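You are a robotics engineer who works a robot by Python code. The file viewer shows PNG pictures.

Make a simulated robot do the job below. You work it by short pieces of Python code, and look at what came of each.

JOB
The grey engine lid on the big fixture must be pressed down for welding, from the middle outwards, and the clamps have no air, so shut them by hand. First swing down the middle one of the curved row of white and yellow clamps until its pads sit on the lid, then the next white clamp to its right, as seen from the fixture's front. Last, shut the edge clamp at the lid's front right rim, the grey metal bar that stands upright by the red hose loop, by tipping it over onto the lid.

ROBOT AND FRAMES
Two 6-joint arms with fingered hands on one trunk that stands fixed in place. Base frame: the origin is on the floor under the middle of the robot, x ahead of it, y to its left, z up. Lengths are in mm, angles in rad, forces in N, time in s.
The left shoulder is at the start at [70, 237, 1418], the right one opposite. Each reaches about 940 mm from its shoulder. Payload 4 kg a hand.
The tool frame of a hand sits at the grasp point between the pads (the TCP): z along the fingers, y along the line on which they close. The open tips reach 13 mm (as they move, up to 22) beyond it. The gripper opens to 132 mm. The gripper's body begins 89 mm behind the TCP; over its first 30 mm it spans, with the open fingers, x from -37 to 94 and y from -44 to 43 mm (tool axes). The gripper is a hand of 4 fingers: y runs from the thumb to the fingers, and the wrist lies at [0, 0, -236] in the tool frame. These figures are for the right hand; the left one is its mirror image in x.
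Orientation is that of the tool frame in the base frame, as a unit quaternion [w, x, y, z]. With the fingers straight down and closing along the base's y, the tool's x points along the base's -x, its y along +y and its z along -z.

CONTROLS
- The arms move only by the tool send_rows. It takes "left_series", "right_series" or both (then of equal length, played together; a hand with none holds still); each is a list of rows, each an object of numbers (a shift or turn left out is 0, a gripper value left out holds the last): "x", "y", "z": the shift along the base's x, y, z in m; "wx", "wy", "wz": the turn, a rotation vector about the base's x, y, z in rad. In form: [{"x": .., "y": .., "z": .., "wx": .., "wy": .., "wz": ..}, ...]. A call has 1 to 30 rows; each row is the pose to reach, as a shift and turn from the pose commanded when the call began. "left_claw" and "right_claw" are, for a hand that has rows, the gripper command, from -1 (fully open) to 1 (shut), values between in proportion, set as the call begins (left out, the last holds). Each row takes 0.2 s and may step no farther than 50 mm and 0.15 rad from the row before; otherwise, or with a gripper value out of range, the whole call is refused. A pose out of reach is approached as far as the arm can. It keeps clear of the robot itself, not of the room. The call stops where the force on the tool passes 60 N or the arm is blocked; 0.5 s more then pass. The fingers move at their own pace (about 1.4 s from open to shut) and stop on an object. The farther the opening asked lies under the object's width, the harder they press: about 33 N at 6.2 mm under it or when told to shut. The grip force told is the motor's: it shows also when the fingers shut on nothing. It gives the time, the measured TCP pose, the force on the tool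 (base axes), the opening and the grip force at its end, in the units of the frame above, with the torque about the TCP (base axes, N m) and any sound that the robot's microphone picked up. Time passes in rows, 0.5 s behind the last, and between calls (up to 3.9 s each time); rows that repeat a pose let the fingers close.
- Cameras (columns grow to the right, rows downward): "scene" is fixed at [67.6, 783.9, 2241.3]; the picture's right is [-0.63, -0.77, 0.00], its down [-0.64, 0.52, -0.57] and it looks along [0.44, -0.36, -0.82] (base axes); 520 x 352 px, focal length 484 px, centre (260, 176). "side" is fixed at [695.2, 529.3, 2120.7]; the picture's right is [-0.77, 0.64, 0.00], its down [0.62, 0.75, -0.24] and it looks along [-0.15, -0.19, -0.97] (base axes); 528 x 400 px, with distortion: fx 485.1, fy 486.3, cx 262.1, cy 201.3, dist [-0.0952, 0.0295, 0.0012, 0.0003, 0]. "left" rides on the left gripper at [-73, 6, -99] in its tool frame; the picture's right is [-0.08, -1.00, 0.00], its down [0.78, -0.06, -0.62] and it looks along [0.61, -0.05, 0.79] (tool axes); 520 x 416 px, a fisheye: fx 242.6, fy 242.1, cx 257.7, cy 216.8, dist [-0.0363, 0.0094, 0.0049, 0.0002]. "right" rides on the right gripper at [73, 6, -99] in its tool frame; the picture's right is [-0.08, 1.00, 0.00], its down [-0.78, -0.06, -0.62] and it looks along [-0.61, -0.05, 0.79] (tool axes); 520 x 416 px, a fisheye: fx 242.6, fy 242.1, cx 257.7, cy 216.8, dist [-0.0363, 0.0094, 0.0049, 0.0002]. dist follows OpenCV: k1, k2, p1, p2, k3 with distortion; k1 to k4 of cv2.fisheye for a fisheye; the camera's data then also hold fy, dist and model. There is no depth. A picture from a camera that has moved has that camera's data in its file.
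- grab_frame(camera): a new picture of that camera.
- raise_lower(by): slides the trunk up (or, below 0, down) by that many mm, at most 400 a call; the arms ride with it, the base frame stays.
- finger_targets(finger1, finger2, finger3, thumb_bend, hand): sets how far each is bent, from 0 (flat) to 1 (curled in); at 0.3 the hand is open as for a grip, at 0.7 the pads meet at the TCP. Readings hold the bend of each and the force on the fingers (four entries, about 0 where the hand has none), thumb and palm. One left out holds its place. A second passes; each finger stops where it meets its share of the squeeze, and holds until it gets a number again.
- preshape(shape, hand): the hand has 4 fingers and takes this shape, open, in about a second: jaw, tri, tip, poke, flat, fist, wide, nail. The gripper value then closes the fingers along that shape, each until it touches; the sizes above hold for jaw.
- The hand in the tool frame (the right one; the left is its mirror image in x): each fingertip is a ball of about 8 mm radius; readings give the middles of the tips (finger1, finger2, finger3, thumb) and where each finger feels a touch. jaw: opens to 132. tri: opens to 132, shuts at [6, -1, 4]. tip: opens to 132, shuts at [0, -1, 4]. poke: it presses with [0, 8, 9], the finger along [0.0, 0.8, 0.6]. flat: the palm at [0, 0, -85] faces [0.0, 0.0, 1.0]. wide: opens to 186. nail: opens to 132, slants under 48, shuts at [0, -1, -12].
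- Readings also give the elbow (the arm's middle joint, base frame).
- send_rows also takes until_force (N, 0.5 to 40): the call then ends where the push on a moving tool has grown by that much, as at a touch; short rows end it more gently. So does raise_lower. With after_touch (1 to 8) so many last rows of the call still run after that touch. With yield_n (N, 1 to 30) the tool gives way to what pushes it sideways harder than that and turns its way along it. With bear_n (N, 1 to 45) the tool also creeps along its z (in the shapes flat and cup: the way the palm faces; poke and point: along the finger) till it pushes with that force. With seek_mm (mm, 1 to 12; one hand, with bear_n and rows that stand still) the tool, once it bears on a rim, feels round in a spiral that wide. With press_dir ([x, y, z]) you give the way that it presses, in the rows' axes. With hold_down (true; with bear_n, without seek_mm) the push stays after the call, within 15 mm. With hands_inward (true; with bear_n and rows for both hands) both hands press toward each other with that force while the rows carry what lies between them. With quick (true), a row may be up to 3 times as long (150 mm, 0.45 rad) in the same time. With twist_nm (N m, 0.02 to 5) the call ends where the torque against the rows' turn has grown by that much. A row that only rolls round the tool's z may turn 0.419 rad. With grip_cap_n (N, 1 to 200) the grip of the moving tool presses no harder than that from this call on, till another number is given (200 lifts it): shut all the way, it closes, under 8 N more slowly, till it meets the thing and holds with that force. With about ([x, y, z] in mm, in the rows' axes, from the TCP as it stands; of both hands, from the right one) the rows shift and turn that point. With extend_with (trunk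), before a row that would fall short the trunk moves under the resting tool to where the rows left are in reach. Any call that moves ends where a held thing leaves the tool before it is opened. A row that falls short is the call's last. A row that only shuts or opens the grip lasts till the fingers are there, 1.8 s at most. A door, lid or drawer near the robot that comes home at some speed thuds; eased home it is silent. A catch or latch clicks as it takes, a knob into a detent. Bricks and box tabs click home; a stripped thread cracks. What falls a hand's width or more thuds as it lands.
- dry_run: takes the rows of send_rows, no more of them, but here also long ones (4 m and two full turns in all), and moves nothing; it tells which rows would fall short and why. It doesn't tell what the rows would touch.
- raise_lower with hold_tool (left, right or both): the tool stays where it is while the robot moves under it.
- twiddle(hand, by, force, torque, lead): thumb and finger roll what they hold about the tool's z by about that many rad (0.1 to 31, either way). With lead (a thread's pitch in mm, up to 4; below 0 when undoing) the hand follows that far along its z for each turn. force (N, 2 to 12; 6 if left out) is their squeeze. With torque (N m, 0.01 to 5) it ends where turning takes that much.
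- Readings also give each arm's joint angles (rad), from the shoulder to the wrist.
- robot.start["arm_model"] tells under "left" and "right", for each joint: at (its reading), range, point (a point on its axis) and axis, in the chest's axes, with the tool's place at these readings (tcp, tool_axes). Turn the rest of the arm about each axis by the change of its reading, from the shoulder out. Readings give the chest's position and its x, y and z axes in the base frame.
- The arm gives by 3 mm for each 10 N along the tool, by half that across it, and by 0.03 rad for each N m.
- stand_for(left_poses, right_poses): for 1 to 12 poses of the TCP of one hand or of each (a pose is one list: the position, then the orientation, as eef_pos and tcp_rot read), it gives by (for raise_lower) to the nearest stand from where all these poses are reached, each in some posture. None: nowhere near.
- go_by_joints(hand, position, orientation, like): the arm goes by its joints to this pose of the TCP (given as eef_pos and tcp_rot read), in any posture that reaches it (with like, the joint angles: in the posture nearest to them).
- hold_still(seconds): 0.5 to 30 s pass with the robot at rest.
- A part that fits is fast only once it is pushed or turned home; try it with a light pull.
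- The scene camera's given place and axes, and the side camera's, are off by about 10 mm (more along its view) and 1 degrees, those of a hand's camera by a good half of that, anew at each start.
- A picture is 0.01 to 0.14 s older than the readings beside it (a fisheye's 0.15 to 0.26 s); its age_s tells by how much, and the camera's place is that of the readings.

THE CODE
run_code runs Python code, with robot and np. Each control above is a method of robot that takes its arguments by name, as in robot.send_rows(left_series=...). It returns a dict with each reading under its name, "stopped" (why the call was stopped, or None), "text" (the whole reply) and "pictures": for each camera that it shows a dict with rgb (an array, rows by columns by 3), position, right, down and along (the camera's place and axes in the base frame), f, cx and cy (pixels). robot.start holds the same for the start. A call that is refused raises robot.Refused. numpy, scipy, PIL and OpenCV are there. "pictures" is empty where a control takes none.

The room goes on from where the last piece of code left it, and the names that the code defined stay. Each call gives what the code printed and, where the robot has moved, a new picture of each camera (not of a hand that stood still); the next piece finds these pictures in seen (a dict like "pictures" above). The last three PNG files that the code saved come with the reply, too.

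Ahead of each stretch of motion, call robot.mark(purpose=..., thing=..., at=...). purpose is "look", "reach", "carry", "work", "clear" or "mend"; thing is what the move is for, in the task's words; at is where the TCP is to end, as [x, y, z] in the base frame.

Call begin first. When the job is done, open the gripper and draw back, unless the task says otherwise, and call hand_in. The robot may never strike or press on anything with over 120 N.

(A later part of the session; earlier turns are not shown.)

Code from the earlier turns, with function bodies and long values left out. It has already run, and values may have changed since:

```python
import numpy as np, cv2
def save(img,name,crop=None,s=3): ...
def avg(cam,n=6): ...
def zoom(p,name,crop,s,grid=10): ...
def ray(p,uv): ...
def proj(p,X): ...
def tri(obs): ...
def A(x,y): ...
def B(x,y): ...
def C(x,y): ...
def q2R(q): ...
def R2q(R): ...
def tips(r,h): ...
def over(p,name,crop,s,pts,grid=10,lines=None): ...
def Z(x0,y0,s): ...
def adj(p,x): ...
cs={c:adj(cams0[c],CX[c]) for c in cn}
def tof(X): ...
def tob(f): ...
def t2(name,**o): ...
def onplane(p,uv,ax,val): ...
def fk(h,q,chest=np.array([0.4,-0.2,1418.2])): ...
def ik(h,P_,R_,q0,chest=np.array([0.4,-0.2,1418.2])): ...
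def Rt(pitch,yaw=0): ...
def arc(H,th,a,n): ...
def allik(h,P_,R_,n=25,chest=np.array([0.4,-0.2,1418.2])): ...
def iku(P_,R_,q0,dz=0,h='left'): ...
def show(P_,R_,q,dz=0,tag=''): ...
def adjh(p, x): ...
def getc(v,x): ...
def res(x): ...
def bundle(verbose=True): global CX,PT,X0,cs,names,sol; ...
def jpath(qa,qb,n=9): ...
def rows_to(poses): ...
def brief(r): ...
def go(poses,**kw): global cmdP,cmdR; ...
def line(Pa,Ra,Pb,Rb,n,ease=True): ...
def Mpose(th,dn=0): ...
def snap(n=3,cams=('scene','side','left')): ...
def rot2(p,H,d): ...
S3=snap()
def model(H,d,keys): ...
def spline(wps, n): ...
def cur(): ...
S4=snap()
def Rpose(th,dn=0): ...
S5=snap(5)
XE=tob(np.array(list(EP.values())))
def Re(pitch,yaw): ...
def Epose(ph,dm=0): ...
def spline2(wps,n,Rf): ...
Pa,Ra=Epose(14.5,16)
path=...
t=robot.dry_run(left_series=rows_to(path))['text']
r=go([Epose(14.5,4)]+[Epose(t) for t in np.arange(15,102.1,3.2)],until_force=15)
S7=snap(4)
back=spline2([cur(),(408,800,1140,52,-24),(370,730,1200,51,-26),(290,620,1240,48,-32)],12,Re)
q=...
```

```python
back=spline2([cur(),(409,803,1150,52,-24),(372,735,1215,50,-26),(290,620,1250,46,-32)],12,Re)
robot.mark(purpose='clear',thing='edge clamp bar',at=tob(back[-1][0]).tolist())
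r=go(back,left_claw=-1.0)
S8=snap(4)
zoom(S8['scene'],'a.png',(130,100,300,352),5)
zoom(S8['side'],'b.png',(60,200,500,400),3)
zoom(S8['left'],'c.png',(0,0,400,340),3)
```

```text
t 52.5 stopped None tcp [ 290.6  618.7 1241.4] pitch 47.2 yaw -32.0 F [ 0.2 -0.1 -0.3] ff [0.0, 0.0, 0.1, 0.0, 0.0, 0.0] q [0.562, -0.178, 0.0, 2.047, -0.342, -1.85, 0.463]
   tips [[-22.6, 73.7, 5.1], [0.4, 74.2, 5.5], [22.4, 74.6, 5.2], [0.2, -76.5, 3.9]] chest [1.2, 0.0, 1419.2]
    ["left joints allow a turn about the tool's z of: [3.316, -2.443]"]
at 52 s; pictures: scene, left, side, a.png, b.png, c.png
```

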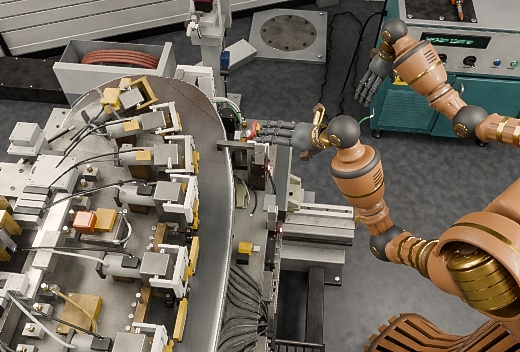

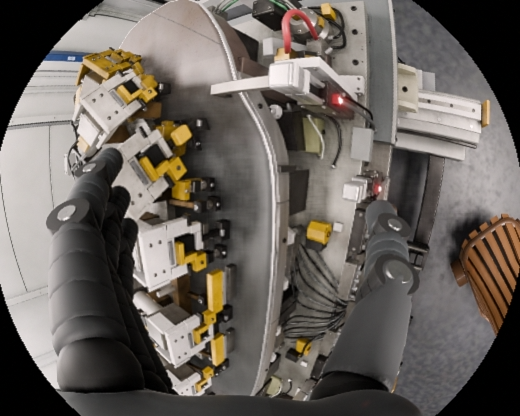

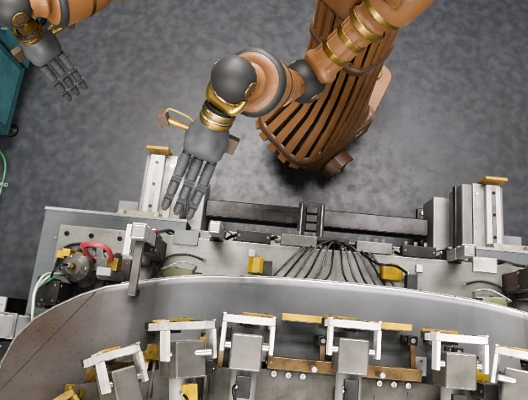

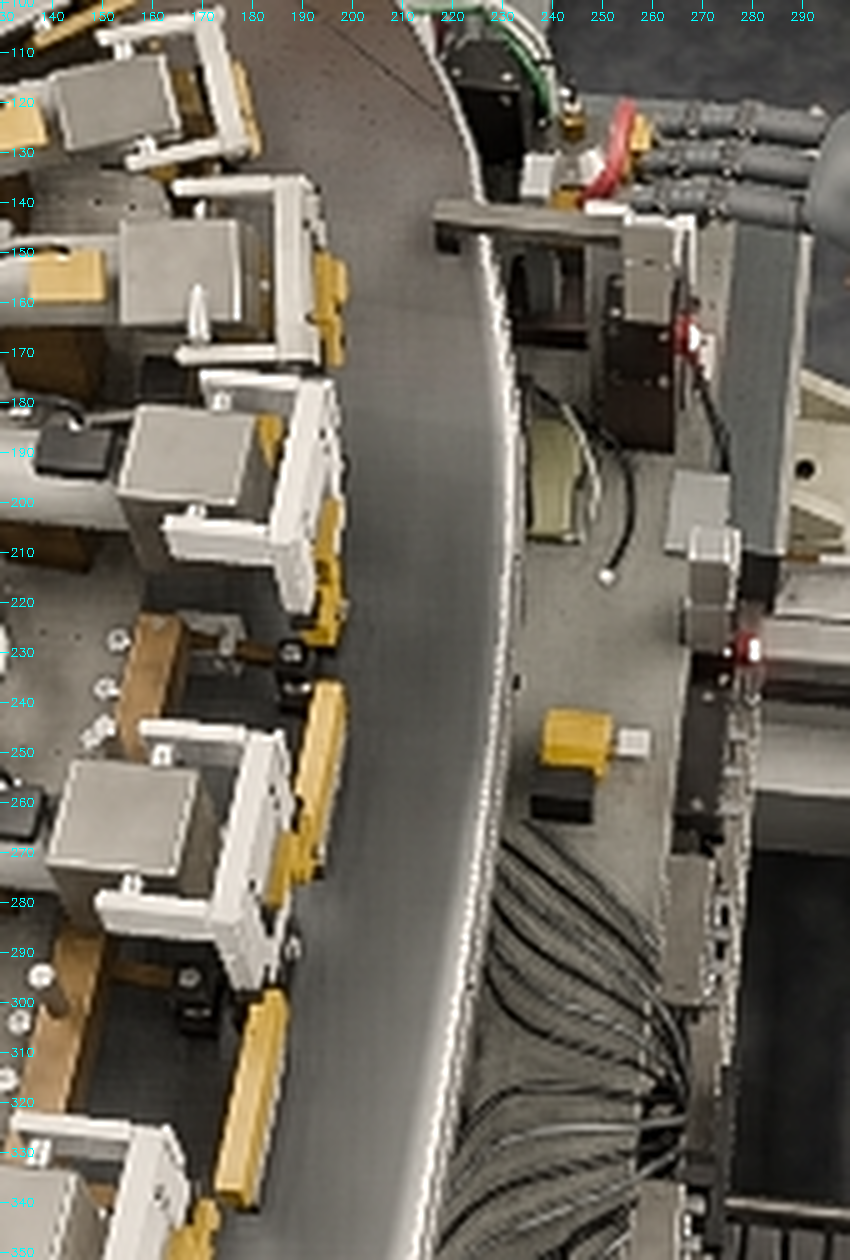

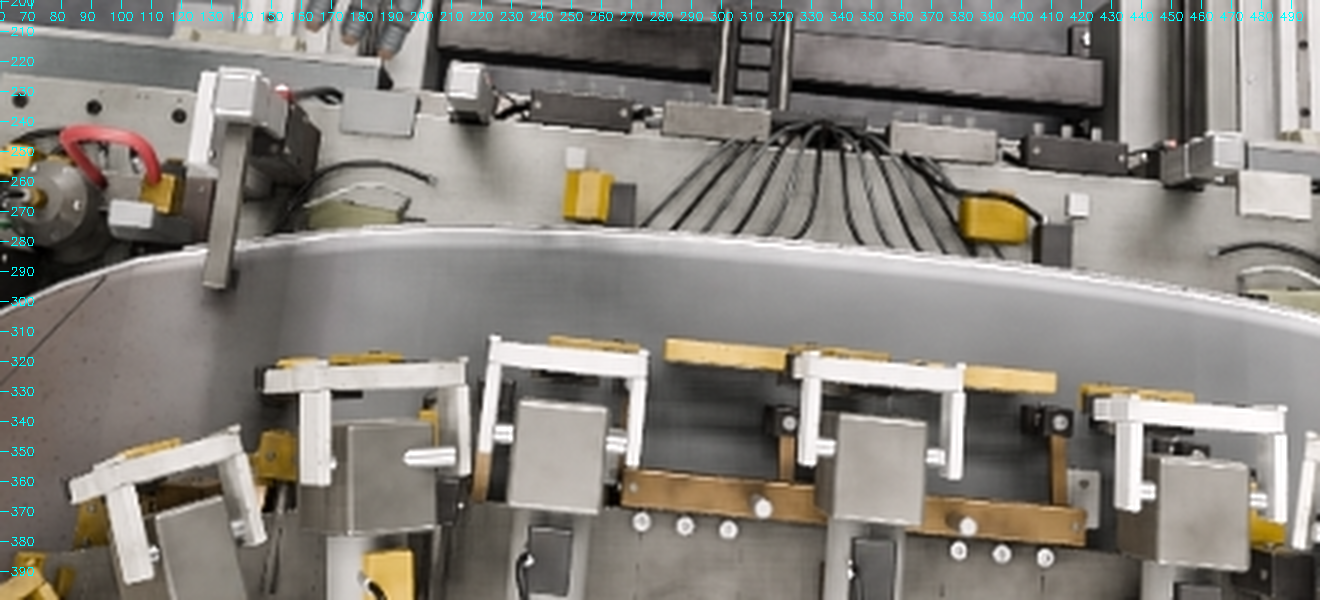

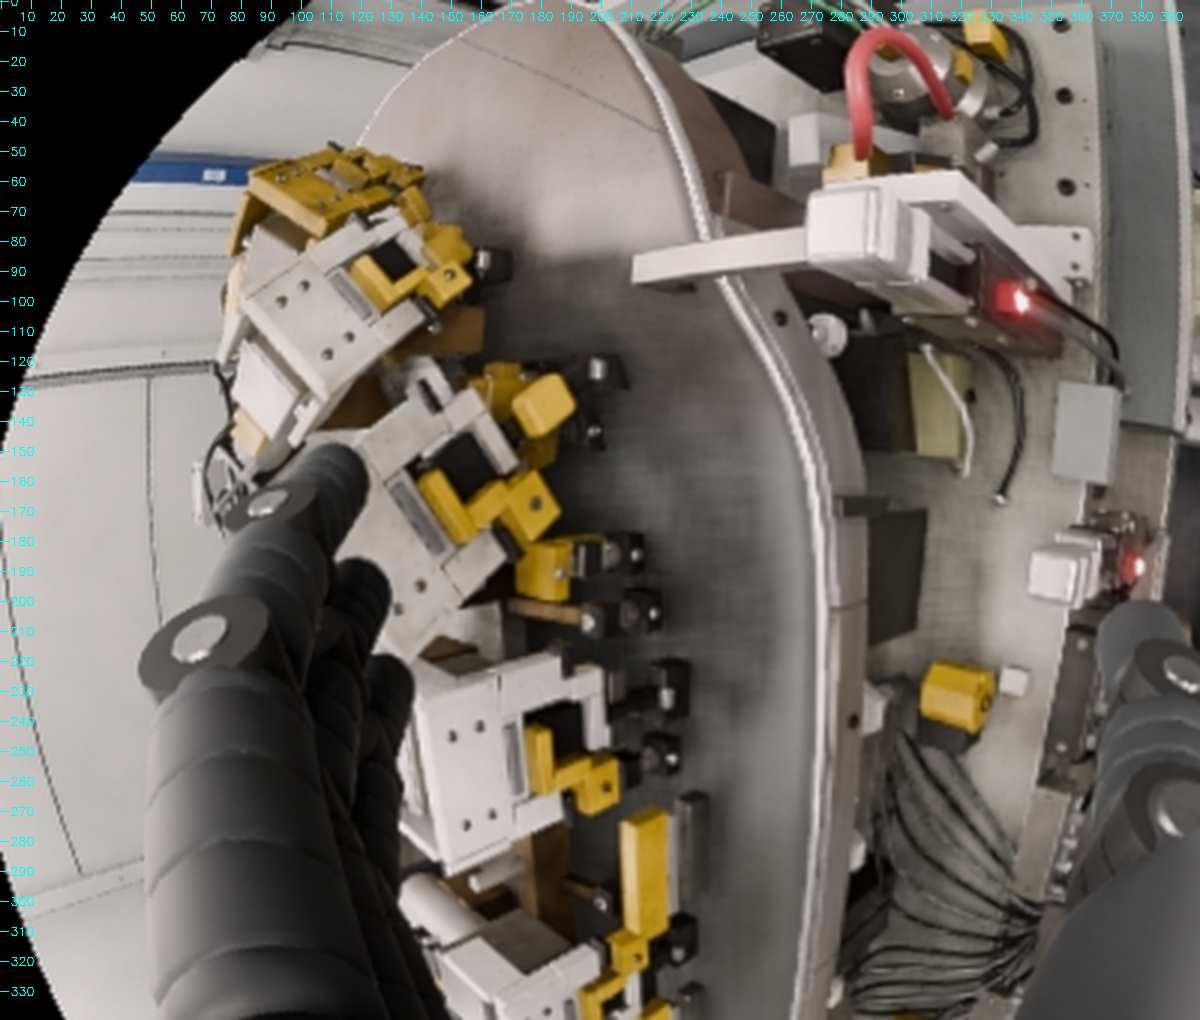

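```python
cs['sc8'],cs['sd8'],cs['l8']=S8['scene'],S8['side'],S8['left']
a8=Z(130,100,5);b8=Z(60,200,3);c8=Z(0,0,3)
t2('bar tip L',sc8=a8(434,220),sd8=b8(224,287),l8=c8(633,282))
t2('bar tip R',sc8=a8(435,201),sd8=b8(203,285),l8=c8(634,256))
t2('block top',sc8=a8(647,219),sd8=b8(238,90),l8=c8(838,226))
for nm,Sa,box in [('middle',S3,(325,335,385,365)),('middle',S4,(280,305,415,365)),('right',S5,(218,318,278,362))]:
    x0,y0,x1,y1=box
    g=lambda S:cv2.cvtColor(S['side']['rgb'][y0:y1,x0:x1],cv2.COLOR_RGB2GRAY).astype(np.float32)
    print(nm,cv2.phaseCorrelate(g(Sa),g(S8)),np.abs(g(Sa)-g(S8)).mean())
```

```text
bar tip L              [ 402.  827. 1078.] [[0.1, 0.4], [0.1, -0.0], [-0.5, -0.6]]
bar tip R              [ 417.  828. 1078.] [[0.3, 0.4], [0.2, 0.3], [-0.6, -0.7]]
block top              [ 406.  692. 1099.] [[0.8, -0.9], [0.6, 1.6], [0.9, 0.9]]
middle ((-0.06345156574872135, -0.01910486269499323), 1.0038522973325517) 1.9722222
middle ((0.5033394329660865, 0.005549112008207402), 0.9751068792519746) 10.167901
right ((-0.006371500728700852, 0.46121769747079), 1.0119622528994525) 2.6863637
at 52 s; pictures: none, as the robot has not moved
```

Request:
hand_in()

```text
Handed in.
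```

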